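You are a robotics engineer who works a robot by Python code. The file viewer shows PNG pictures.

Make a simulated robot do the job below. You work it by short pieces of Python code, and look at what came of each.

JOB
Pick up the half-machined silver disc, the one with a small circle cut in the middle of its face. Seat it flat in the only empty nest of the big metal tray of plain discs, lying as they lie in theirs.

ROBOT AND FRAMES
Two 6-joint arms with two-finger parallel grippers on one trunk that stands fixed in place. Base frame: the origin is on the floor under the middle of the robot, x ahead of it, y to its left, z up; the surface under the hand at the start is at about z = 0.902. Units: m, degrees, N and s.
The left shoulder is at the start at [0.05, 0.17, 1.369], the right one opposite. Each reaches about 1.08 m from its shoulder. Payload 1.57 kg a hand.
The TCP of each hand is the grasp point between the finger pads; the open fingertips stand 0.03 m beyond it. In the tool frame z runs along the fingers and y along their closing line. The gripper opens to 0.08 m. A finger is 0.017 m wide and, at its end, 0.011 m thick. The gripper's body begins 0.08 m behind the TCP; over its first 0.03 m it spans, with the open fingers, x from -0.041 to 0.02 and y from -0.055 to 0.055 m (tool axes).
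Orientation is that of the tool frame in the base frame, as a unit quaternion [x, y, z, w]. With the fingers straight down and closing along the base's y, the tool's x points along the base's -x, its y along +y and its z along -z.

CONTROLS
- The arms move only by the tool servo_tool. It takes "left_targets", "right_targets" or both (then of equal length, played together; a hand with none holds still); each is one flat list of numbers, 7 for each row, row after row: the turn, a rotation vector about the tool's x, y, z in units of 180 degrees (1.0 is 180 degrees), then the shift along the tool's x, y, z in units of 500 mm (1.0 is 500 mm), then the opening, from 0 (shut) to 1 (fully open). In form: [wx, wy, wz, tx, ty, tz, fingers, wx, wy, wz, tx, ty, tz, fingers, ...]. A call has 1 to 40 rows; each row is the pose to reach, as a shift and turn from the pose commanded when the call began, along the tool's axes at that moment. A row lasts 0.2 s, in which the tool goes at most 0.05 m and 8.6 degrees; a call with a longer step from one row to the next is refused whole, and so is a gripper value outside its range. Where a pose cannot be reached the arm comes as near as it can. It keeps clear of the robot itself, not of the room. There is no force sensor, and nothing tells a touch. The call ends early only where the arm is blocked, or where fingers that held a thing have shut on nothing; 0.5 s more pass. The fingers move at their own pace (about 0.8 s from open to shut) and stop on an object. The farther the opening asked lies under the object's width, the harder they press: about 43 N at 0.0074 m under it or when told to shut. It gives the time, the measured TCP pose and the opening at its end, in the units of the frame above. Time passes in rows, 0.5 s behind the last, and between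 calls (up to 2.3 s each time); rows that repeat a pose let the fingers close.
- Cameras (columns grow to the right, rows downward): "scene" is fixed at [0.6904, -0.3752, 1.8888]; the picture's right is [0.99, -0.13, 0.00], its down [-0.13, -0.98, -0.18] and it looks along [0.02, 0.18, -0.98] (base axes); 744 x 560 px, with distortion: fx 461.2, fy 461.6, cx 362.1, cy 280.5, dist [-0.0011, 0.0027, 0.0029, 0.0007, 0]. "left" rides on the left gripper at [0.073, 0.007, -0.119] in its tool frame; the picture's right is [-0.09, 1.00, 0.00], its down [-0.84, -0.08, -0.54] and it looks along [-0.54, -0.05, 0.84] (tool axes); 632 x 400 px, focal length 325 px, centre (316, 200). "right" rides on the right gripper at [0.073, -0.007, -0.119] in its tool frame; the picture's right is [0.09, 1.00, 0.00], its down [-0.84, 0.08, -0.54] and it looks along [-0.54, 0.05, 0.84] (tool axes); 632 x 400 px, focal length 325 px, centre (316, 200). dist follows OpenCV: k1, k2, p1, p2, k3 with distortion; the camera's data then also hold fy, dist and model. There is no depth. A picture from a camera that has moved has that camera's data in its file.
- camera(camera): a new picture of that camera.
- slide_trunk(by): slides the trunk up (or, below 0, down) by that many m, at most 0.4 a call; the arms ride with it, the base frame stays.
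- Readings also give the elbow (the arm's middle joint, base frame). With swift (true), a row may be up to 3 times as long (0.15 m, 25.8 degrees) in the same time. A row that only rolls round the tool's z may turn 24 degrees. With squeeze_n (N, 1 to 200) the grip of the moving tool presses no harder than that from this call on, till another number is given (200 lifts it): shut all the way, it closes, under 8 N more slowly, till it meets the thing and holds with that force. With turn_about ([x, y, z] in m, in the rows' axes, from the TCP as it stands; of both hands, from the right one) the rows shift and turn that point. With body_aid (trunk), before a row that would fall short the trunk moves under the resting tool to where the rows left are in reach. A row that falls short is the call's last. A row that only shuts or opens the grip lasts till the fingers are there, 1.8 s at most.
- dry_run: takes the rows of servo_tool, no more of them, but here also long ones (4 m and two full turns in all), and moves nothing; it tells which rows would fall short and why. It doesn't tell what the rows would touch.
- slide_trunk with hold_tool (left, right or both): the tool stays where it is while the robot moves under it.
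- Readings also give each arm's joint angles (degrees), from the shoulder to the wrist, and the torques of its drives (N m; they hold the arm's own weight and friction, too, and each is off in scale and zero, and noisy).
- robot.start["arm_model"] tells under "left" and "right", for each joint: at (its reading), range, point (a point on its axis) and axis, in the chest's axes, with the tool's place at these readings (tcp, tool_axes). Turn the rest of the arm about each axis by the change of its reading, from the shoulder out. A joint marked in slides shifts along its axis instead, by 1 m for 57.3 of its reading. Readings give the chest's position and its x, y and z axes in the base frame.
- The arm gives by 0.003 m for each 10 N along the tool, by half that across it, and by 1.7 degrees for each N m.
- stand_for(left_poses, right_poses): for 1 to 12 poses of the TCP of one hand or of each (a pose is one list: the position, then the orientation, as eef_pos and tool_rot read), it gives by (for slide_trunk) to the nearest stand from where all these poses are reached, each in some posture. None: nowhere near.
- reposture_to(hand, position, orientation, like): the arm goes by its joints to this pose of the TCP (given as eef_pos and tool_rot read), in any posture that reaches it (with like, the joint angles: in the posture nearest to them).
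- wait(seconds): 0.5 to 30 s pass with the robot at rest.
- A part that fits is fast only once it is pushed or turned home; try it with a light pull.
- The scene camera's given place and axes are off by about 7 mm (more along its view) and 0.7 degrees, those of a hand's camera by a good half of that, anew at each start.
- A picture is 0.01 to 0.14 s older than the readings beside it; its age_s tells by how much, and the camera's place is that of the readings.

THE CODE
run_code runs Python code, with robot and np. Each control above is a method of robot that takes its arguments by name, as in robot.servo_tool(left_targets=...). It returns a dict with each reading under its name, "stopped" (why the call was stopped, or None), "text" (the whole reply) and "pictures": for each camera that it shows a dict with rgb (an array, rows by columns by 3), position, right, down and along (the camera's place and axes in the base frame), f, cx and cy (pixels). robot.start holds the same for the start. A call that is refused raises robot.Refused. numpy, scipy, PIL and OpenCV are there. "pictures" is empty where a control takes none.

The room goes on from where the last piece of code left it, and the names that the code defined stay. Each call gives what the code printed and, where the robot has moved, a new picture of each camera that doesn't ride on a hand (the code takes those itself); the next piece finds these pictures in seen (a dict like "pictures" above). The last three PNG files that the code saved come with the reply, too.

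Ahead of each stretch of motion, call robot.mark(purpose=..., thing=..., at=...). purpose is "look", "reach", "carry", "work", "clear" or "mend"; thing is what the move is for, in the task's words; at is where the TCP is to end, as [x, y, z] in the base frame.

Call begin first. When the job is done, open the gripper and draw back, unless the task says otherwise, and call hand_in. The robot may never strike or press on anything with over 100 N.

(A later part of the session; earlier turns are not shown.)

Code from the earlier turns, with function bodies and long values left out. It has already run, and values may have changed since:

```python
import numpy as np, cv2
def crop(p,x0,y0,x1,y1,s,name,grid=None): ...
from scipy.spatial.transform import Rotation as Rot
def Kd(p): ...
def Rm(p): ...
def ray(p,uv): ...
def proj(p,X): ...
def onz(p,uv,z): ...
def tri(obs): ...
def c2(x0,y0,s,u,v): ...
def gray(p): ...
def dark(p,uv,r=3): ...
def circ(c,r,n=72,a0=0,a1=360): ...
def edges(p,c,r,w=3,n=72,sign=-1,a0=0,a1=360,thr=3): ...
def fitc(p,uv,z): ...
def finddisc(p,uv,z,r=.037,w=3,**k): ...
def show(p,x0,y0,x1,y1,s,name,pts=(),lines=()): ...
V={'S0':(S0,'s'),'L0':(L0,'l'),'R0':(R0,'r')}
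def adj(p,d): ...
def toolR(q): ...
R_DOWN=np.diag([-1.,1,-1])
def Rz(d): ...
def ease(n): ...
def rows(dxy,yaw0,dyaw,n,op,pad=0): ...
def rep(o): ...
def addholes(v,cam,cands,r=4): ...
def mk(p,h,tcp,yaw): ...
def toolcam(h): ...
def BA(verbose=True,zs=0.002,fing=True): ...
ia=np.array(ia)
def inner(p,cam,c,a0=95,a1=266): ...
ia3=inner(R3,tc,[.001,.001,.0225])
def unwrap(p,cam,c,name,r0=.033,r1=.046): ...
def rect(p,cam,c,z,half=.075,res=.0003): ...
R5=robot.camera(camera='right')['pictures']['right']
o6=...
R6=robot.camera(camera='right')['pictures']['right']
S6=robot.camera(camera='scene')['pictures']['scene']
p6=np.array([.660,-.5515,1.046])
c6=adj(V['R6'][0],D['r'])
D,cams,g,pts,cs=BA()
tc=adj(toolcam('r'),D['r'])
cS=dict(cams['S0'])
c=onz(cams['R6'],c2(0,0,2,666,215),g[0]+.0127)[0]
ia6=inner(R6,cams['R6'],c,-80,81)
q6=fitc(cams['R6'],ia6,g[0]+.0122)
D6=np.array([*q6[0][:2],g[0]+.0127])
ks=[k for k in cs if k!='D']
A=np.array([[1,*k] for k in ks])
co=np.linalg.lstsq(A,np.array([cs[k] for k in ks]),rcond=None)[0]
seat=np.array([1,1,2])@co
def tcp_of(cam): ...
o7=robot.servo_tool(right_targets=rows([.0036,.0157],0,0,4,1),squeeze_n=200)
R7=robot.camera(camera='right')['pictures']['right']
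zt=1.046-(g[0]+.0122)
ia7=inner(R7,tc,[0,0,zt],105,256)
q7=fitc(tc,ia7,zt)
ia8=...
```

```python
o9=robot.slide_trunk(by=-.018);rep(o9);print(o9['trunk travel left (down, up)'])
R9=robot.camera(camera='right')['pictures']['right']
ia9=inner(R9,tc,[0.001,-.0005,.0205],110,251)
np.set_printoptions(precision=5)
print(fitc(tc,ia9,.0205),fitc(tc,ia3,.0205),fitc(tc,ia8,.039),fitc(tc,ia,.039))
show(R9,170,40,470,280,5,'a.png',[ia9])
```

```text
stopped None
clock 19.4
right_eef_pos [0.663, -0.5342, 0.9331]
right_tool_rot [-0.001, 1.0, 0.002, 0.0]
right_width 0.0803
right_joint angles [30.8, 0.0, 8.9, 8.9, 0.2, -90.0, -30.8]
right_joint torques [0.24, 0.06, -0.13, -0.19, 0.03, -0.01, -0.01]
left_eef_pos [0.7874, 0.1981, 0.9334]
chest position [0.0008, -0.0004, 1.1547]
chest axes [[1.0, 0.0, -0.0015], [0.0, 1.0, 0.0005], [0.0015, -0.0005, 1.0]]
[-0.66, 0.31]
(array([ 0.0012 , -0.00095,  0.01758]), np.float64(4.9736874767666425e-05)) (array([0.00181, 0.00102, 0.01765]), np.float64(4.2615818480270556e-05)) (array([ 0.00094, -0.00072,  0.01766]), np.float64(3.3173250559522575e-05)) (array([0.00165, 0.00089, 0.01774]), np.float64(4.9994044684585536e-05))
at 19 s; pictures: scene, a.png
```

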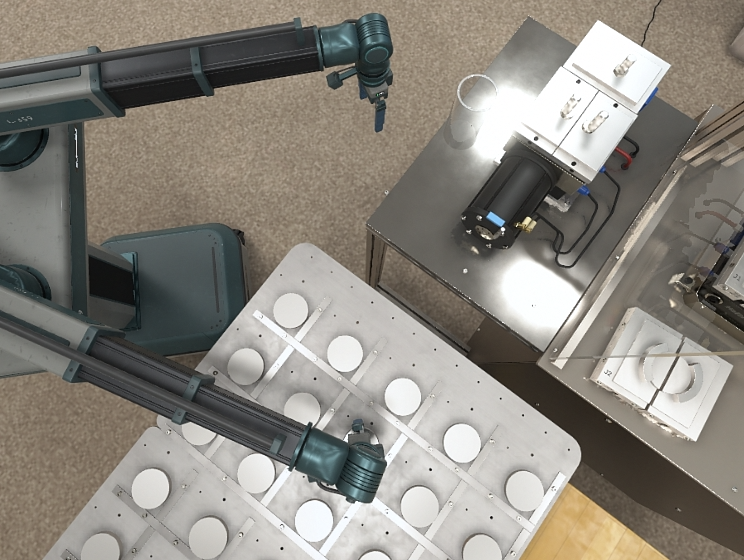

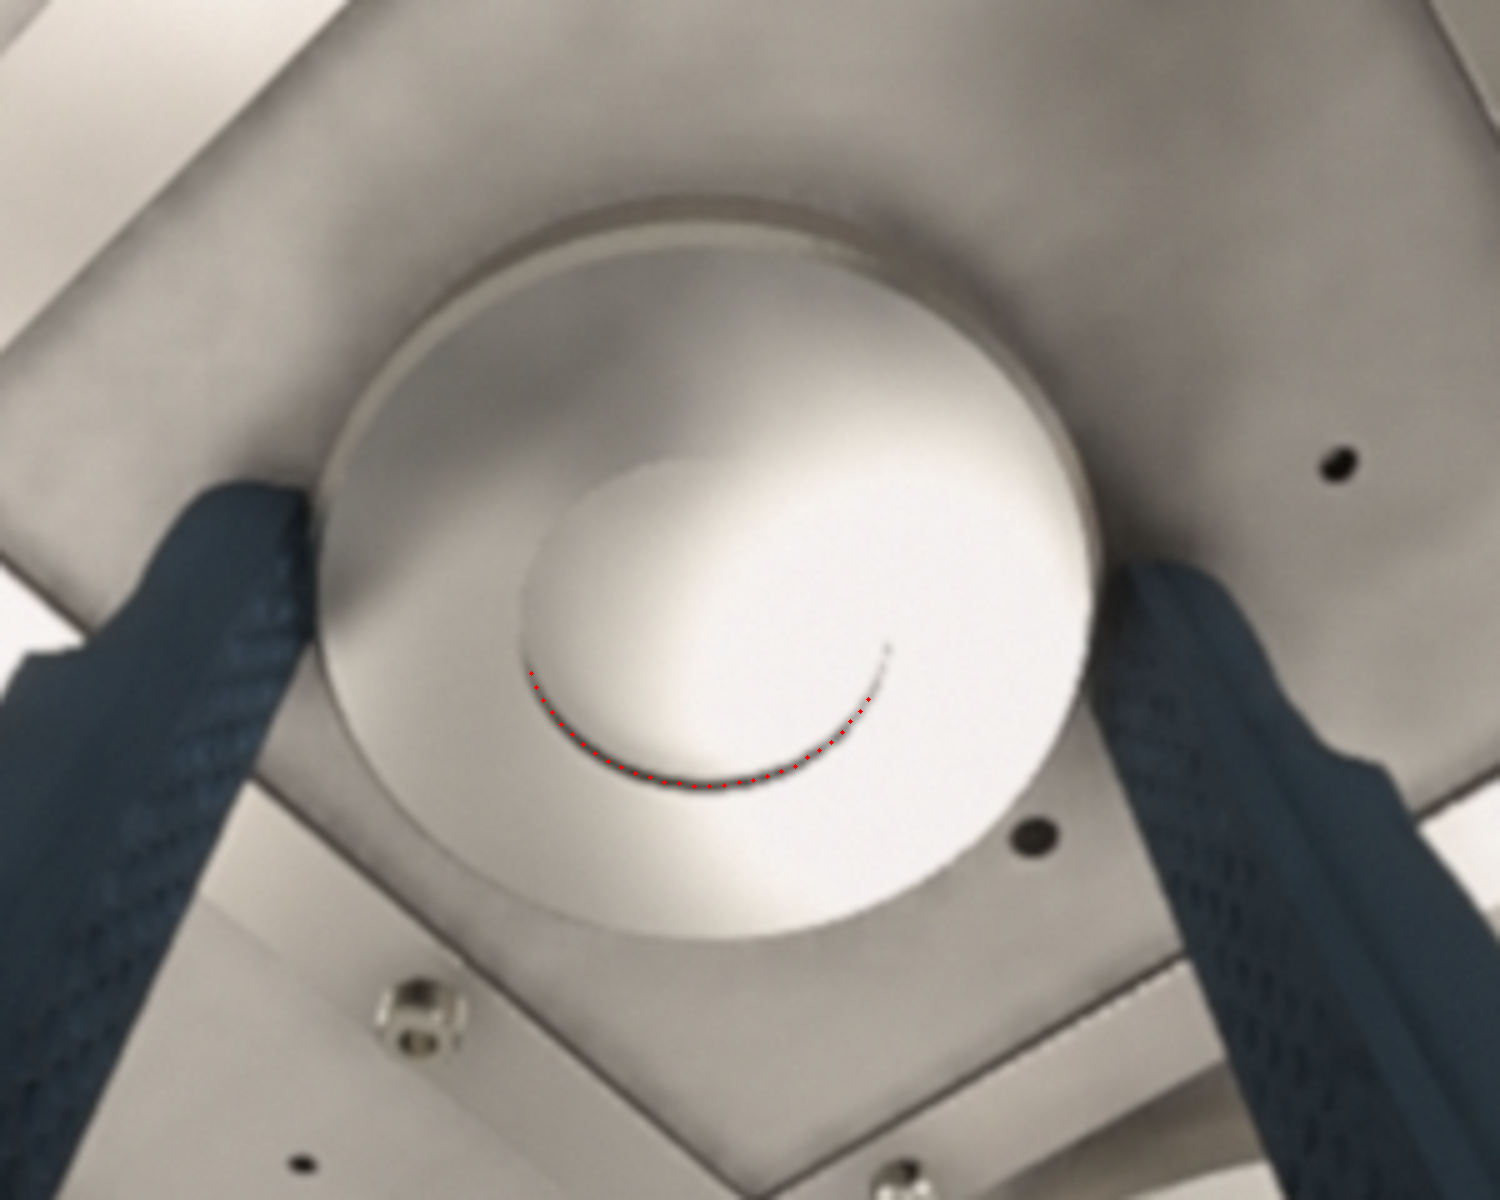

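```python
o10=robot.servo_tool(right_targets=[0,0,0,.001/.5,-.0009/.5,0,0]*4);print(o10['stopped'],o10['right_width'])
R10=robot.camera(camera='right')['pictures']['right'];q10=fitc(tc,inner(R10,tc,[0,0,.021],110,251),.021);print(q10)
if o10['right_width']>.072 and o10['right_width']<.078:
    robot.mark(purpose='mend',thing='half-machined silver disc, to its seat in the empty nest',at=[.6577,-.5571,.933])
    o11=robot.slide_trunk(by=.010);print(o11['stopped'],o11['right_width'],o11['trunk travel left (down, up)'])
    if o11['right_width']>.072:
        o12=robot.servo_tool(right_targets=rows(seat-D6[:2],0,0,4,0));rep(o12);print(o12['trunk travel left (down, up)'])
R12=robot.camera(camera='right')['pictures']['right'];ia12=inner(R12,tc,[0,0,.021],110,251);q12=fitc(tc,ia12,.021);print(q12)
crop(R12,0,0,632,400,2,'r.png')
```

```text
None 0.0748
(array([-0.00034, -0.00006,  0.01758]), np.float64(4.758410935663187e-05))
None 0.0748 [-0.67, 0.3]
stopped None
clock 22.8
right_eef_pos [0.6573, -0.5569, 0.9428]
right_tool_rot [0.0, 1.0, -0.001, -0.002]
right_width 0.0748
right_joint angles [32.5, 0.0, 9.1, 9.1, -0.2, -90.0, -32.4]
right_joint torques [0.13, 0.04, 0.1, -0.25, -0.07, 0.04, -0.02]
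left_eef_pos [0.7883, 0.1988, 0.9436]
chest position [0.0025, -0.0002, 1.1651]
chest axes [[1.0, 0.0, -0.0017], [0.0, 1.0, 0.0006], [0.0017, -0.0006, 1.0]]
[-0.67, 0.3]
(array([-0.0003 , -0.00006,  0.01761]), np.float64(5.003963623317692e-05))
at 23 s; pictures: scene, r.png
```

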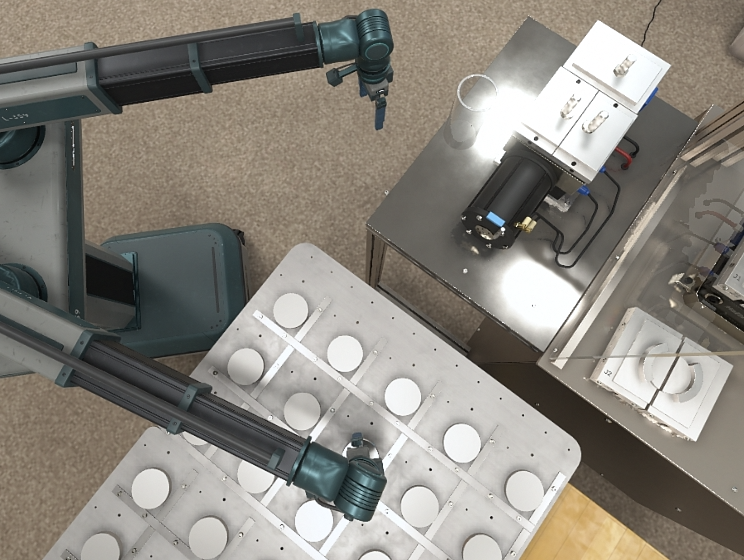

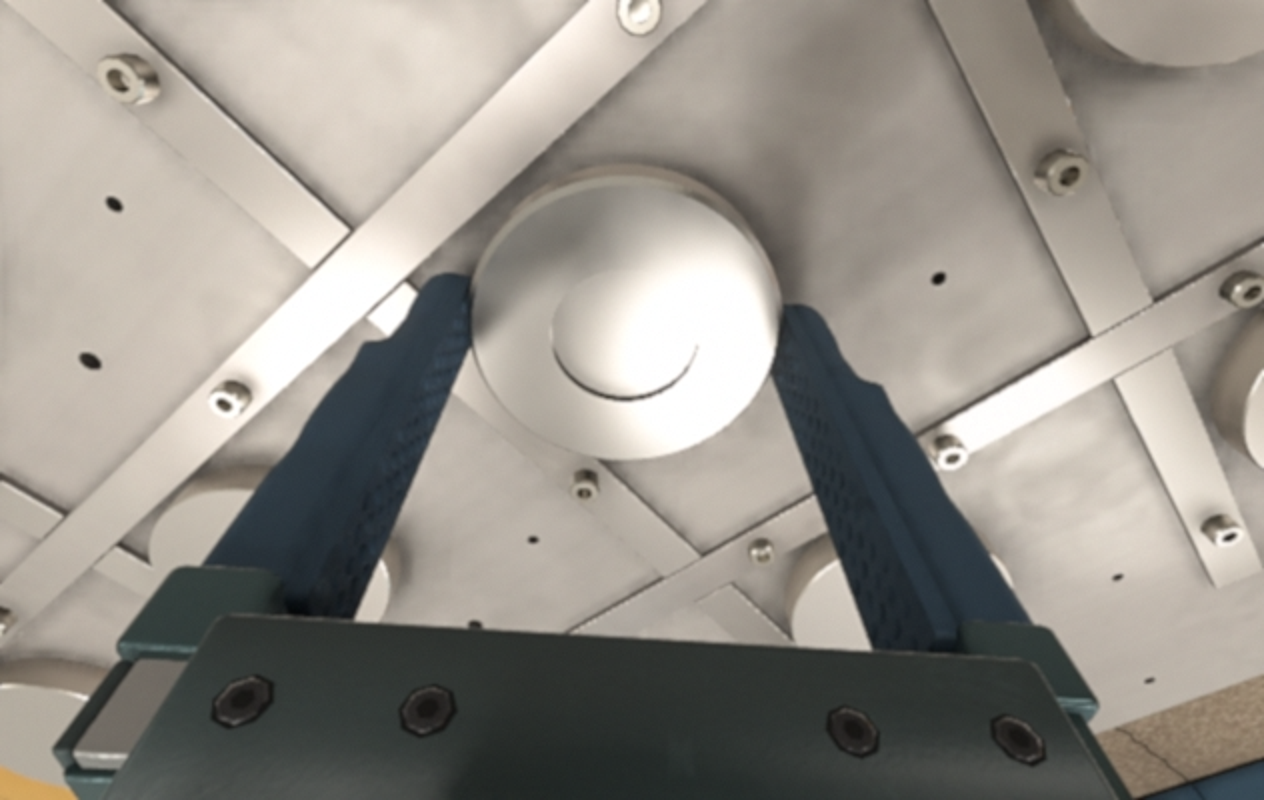

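```python
zr=.0205+.0127+.010-.0017
cD=q12[0][:2]
for nm,pp in(('long rail',[(409,275),(560,137),(705,3)]),('short rail',[(410,283),(603,463),(701,553)])):
    X=onz(tc,[c2(0,0,2,*a) for a in pp],zr)[:,:2];m=X.mean(0);n=np.linalg.svd(X-m)[2][1]
    print(nm,'gap',abs((cD-m)@n)-.0381,(X-m)@n,n)
fp=[[-.0085,-.0375,zr],[.0085,-.0375,zr],[.0085,-.051,zr],[-.0085,-.051,zr]]
show(R12,160,40,420,290,5,'a.png',lines=[proj(tc,circ([*cD,zr],.0381)),proj(tc,fp)])
```

```text
long rail gap 0.0032731639875493504 [ 0.00004 -0.00008  0.00005] [ 0.70612 -0.70809]
short rail gap 0.0019698277198494166 [ 0.00006 -0.00016  0.00009] [0.70738 0.70683]
at 23 s; pictures: a.png
```

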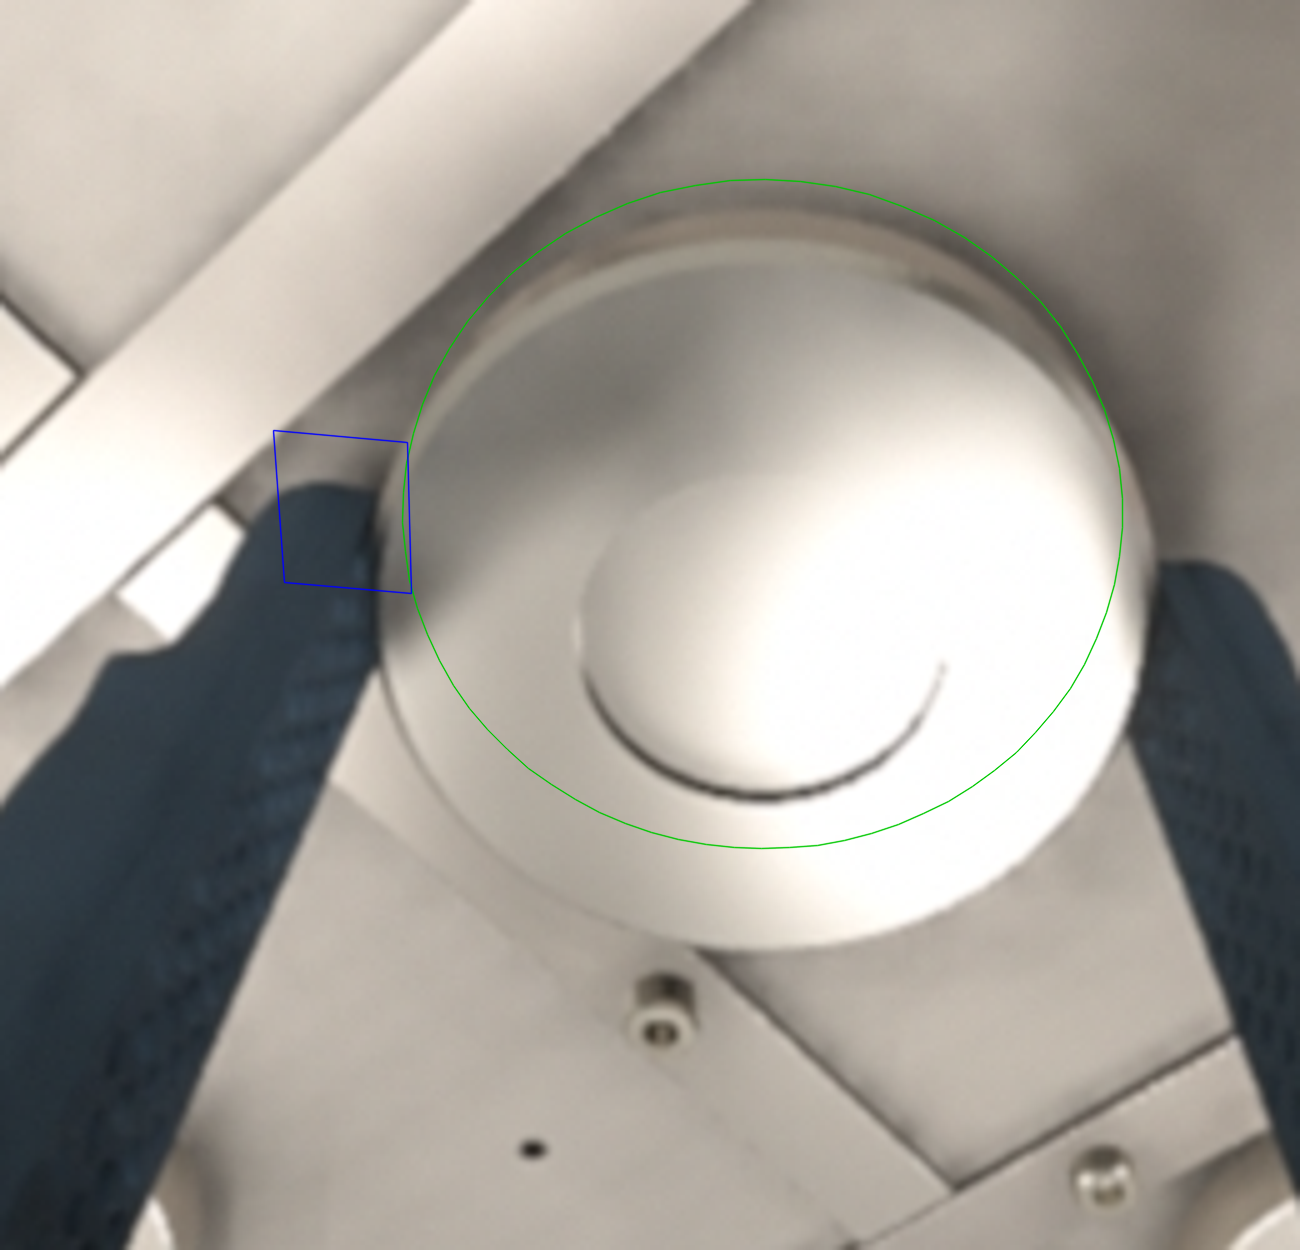

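```python
o13=robot.slide_trunk(by=-.0103);rep(o13);print(o13['trunk travel left (down, up)'])
R13=robot.camera(camera='right')['pictures']['right'];print(fitc(tc,inner(R13,tc,[0,0,.021],110,251),.021))
crop(R13,160,40,420,290,5,'a.png')
```

```text
stopped None
clock 23.5
right_eef_pos [0.6562, -0.5574, 0.9322]
right_tool_rot [0.0, 1.0, -0.001, -0.002]
right_width 0.0748
right_joint angles [32.5, 0.0, 9.1, 9.1, -0.2, -90.0, -32.4]
right_joint torques [0.01, 0.0, 0.62, 0.48, -0.23, 0.22, 0.04]
left_eef_pos [0.7876, 0.1999, 0.9326]
chest position [0.0023, -0.0001, 1.1546]
chest axes [[1.0, 0.0, -0.0014], [0.0, 1.0, 0.0003], [0.0014, -0.0003, 1.0]]
[-0.66, 0.31]
(array([-0.00033, -0.00005,  0.01759]), np.float64(4.8988744650721896e-05))
at 23 s; pictures: scene, a.png
```

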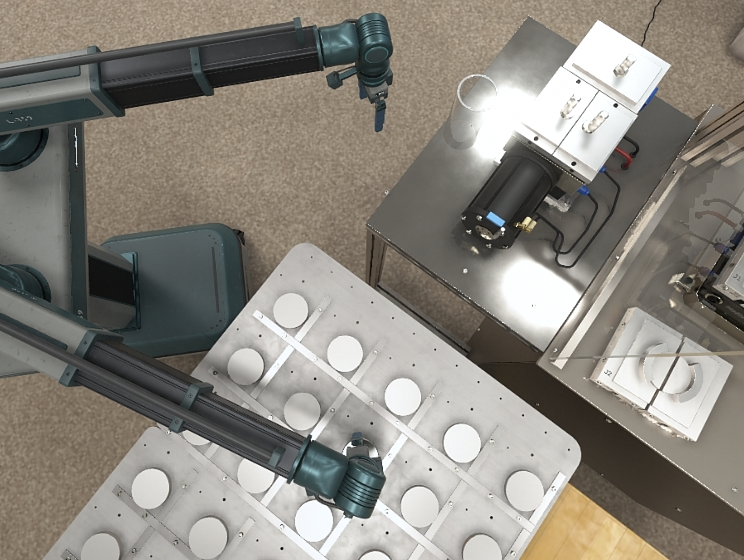

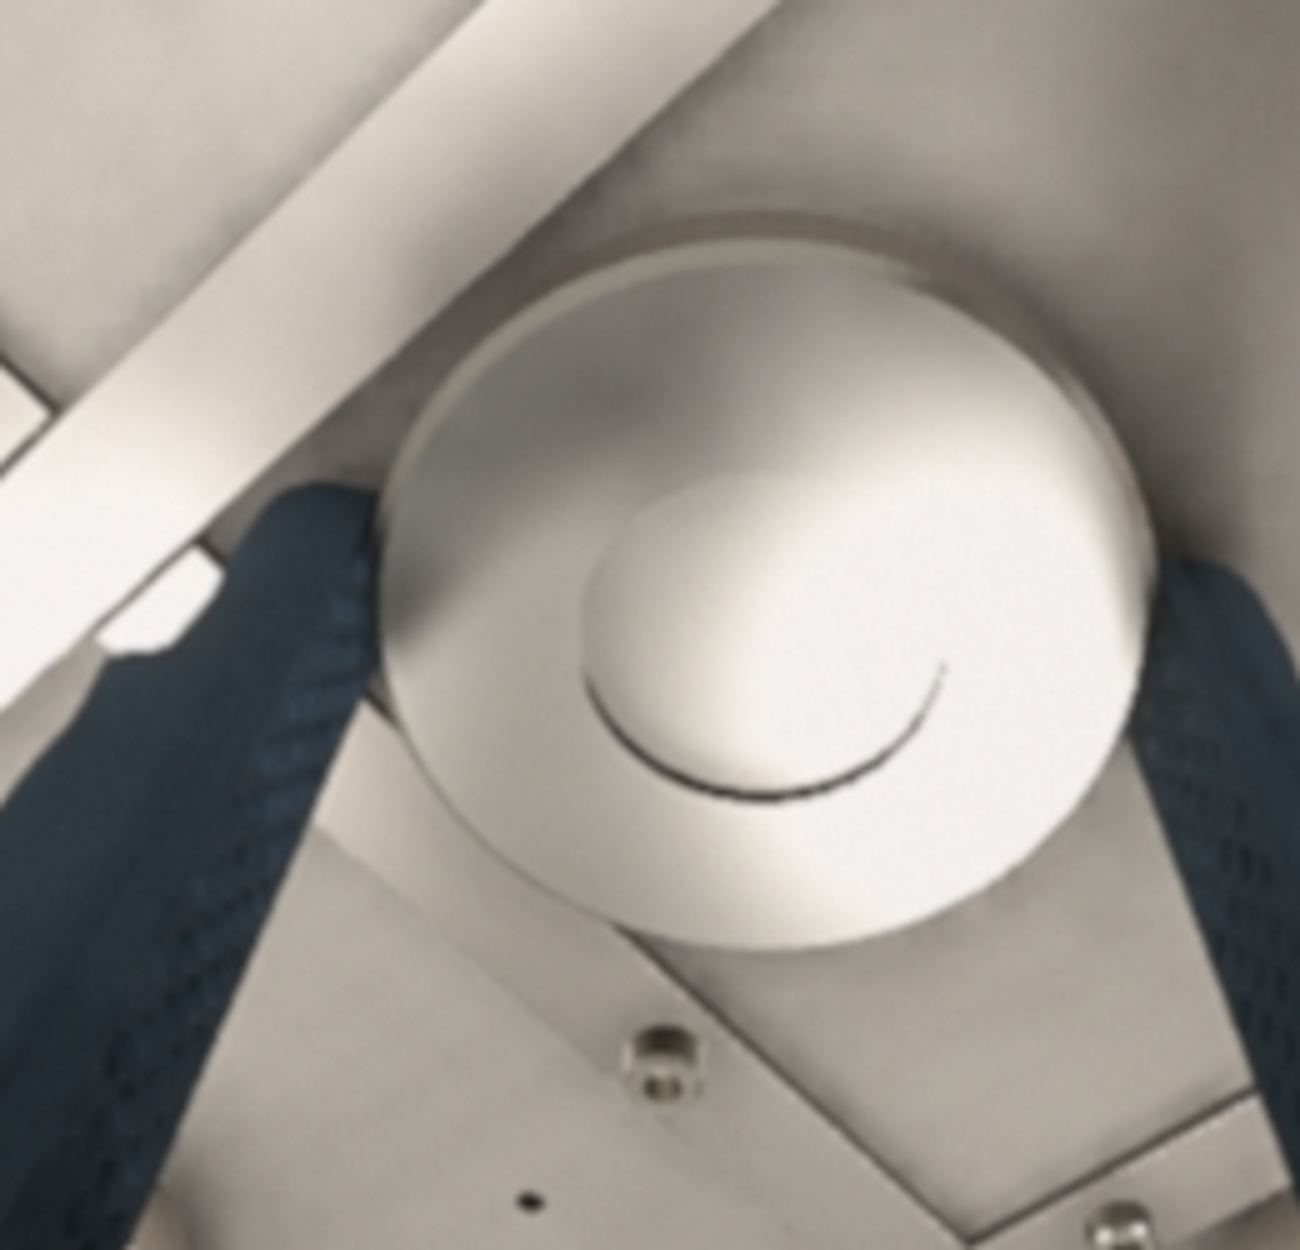

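```python
robot.mark(purpose='clear',thing='half-machined silver disc, seated in its nest',at=[.657,-.557,1.093])
o14=robot.servo_tool(right_targets=[0,0,0,0,0,0,1]*2);print(o14['stopped'],o14['right_width'])
R14=robot.camera(camera='right')['pictures']['right'];q14=fitc(tc,inner(R14,tc,[0,0,.021],110,251),.021);print(q14)
if o14['right_width']>.079:
    o15=robot.slide_trunk(by=.16);rep(o15)
R15=robot.camera(camera='right')['pictures']['right'];crop(R15,0,0,632,400,2,'r.png')
```

```text
None 0.0798
(array([-0.00048, -0.00168,  0.01758]), np.float64(4.044278303151028e-05))
stopped None
clock 26.6
right_eef_pos [0.6586, -0.5566, 1.0922]
right_tool_rot [0.001, 1.0, -0.001, -0.002]
right_width 0.08
right_joint angles [32.5, 0.0, 9.1, 9.1, -0.2, -90.0, -32.4]
right_joint torques [-0.01, 0.01, -0.18, 0.12, -0.01, -0.03, -0.02]
left_eef_pos [0.7885, 0.1985, 1.0929]
chest position [0.0029, -0.0015, 1.3143]
chest axes [[1.0, 0.0, -0.0017], [0.0, 1.0, 0.0006], [0.0017, -0.0006, 1.0]]
at 27 s; pictures: scene, r.png
```

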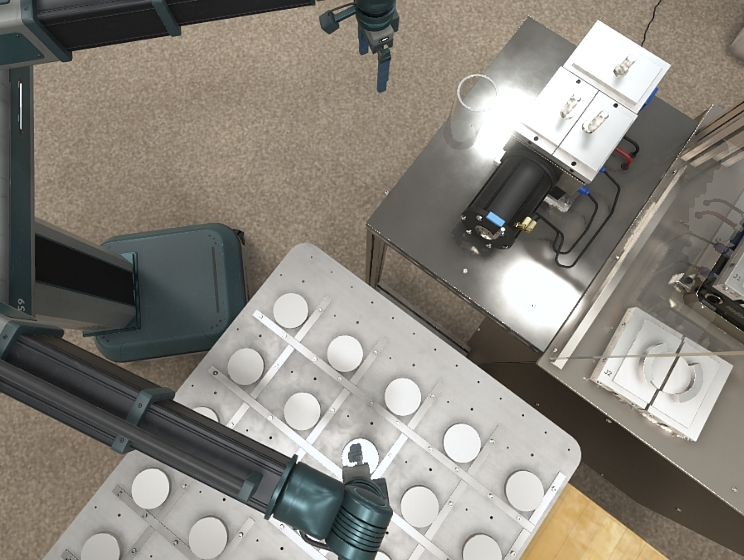

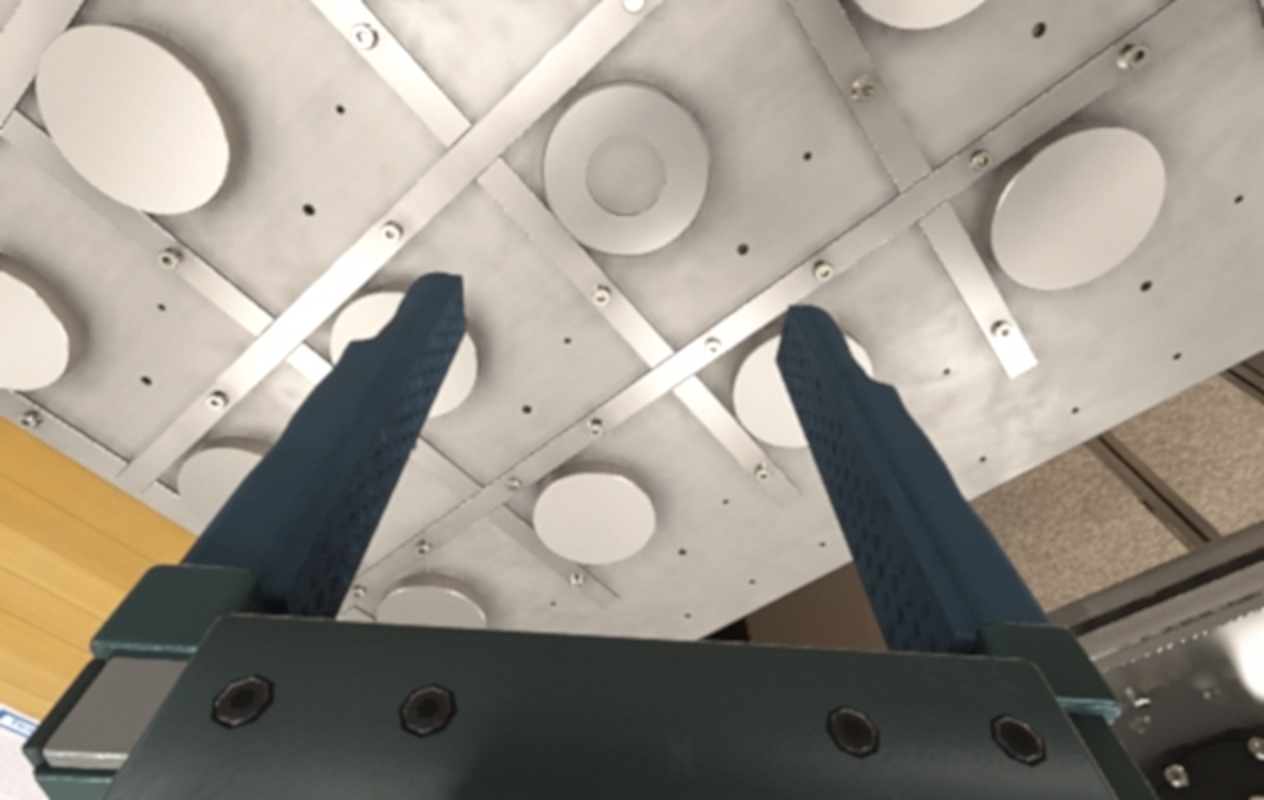

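```python
R15=robot.camera(camera='right')['pictures']['right']
V['R15']=(mk(R15,'r',[.6575,-.557,1.0935],0),'r')
addholes('R15',adj(V['R15'][0],D['r']),[(340,109),(309,209),(807,156),(743,249),(567,341),(527,409),(1039,30),(1239,199),(1146,286),(947,371),(725,501),(682,552),(1177,356),(1075,410),(983,459)],r=5)
D,cams,g,pts,cs=BA(verbose=False)
ks=[k for k in cs if k!='D'];A=np.array([[1,*k] for k in ks]);co=np.linalg.lstsq(A,np.array([cs[k] for k in ks]),rcond=None)[0];seat=np.array([1,1,2])@co
cm=cams['R15'];iaf=inner(R15,cm,[*seat,g[0]+.0122],-75,76);qf=fitc(cm,iaf,g[0]+.0122);print(qf,seat,qf[0][:2]-seat)
print('flat ref',fitc(cams['R6'],ia6[2:-1],g[0]+.0122))
for nm,pp in(('long',[(499,152),(658,3)]),('short',[(500,158),(675,351)])):
    X=onz(cm,[c2(0,0,2,*a) for a in pp],g[0]+.002)[:,:2];m=X.mean(0);n=np.linalg.svd(X-m)[2][1];print(nm,abs((qf[0][:2]-m)@n)-.0381)
show(R15,230,10,390,170,7,'a.png',[iaf],[proj(cm,circ([*qf[0][:2],g[0]+.0127],.0367)),proj(cm,circ([*qf[0][:2],g[0]],.0381))])
SF=robot.camera(camera='scene')['pictures']['scene'];crop(SF,270,360,470,540,6,'b.png')
crop(R14,160,40,420,290,5,'c.png')
```

```text
hn92 [ 0.00101  0.00089 -0.00006]
h17 [ 0.00093  0.00095 -0.00006]
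h1 [0.0008  0.00067 0.     ]
h0 [0.00091 0.00077 0.     ]
hn97 [-0.00021  0.00094 -0.00004]
h19 [ 0.00085  0.00082 -0.00002]
h2 [0.00058 0.00075 0.00001]
hn117 [0.00049 0.00112 0.     ]
h12 [0.00068 0.0013  0.00006]
hn66 [0.00113 0.00114 0.00006]
hn69 [ 0.00191 -0.       0.00001]
hn71 [0.0014  0.00068 0.00003]
he3 [0.00082 0.00183 0.00004]
he4 [0.00101 0.00183 0.00006]
he5 [0.00141 0.00167 0.00004]
(array([ 0.65896, -0.55739,  0.01727]), np.float64(8.234236261703874e-05)) [ 0.65776 -0.55714] [ 0.0012  -0.00026]
flat ref (array([ 0.66268, -0.53583,  0.01768]), np.float64(7.47607014706082e-05))
long 0.004575465791318026
short 0.0023687510826907385
at 27 s; pictures: a.png, b.png, c.png
```

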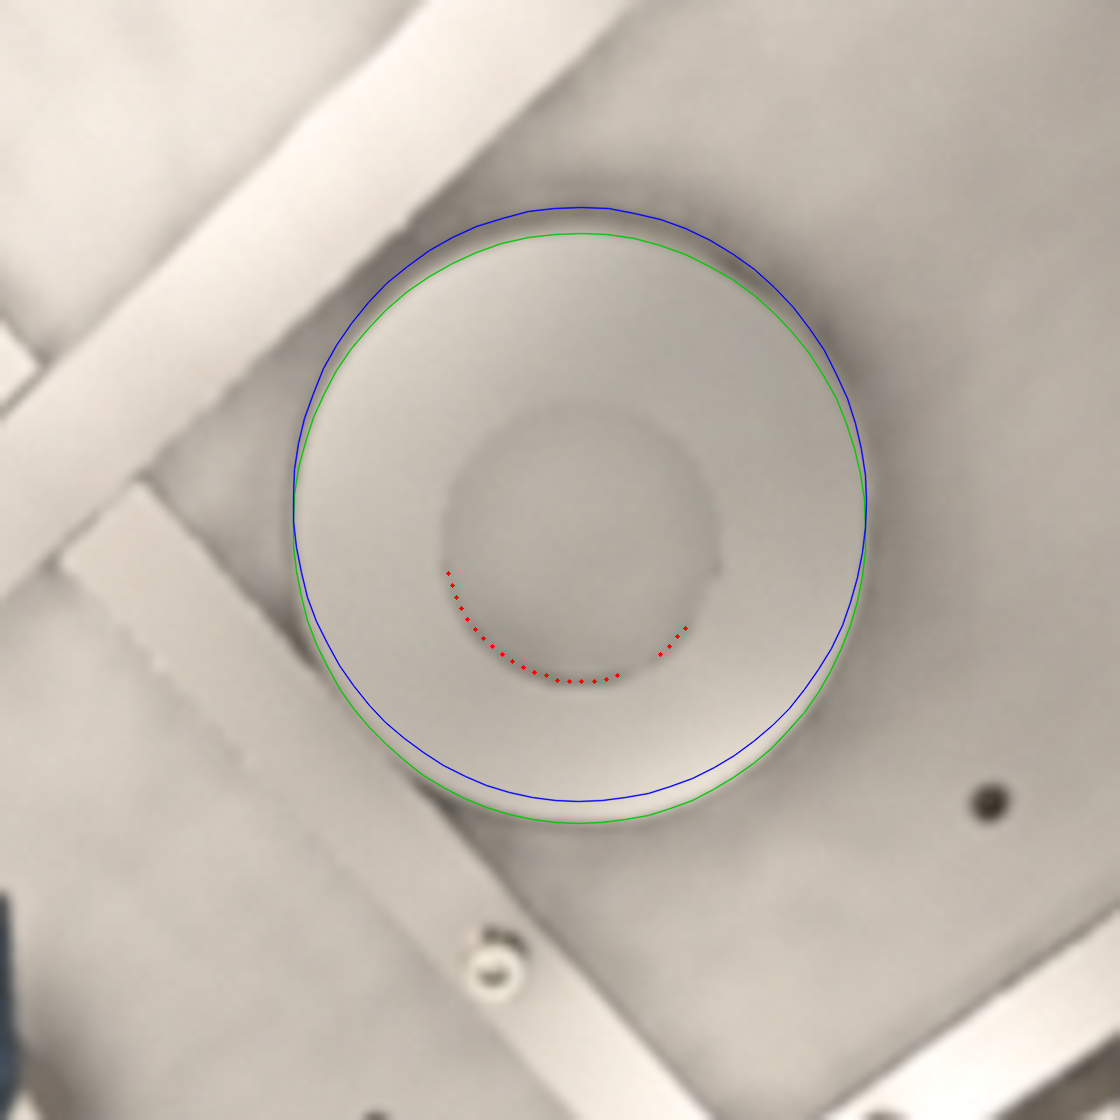

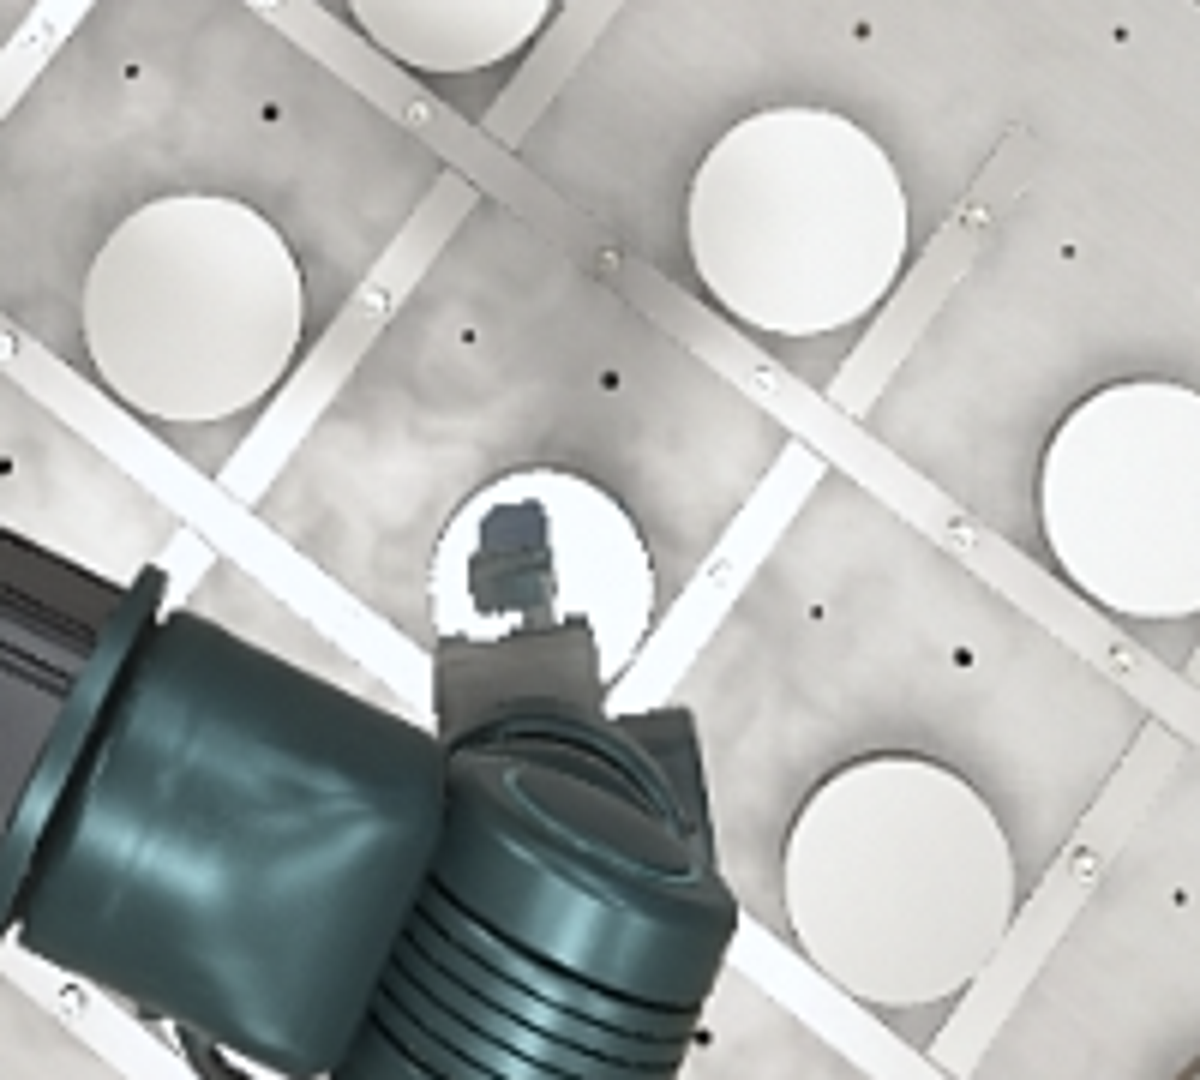

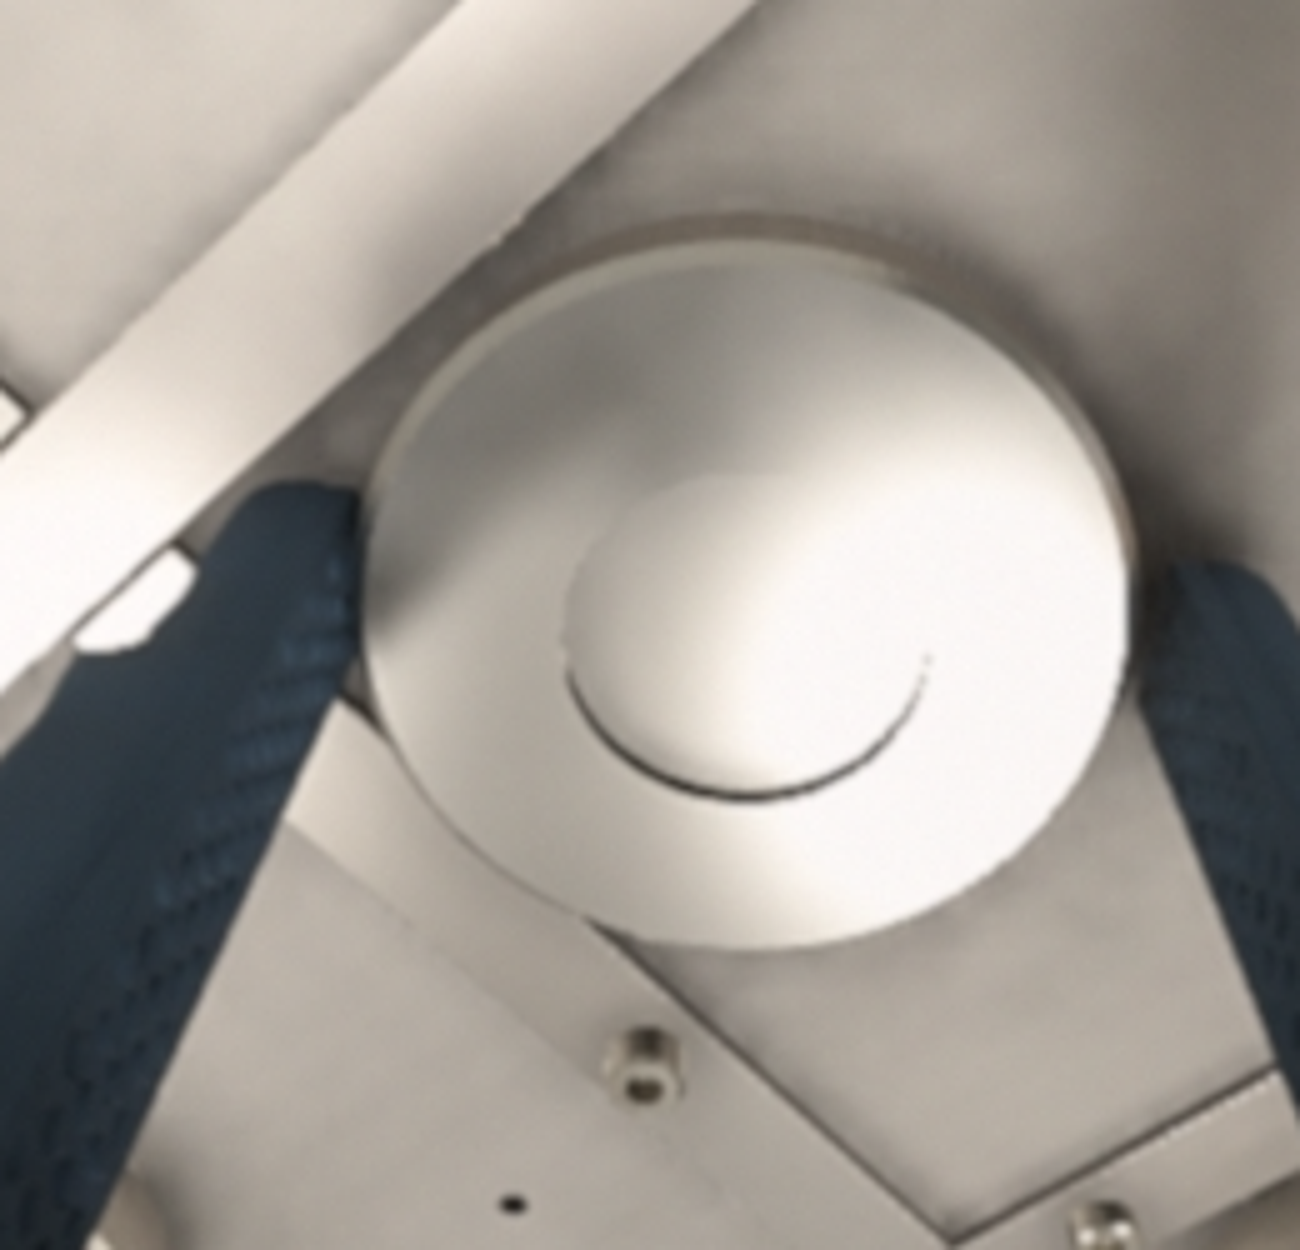

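Request:
hand_in()

```text
Handed in.
```

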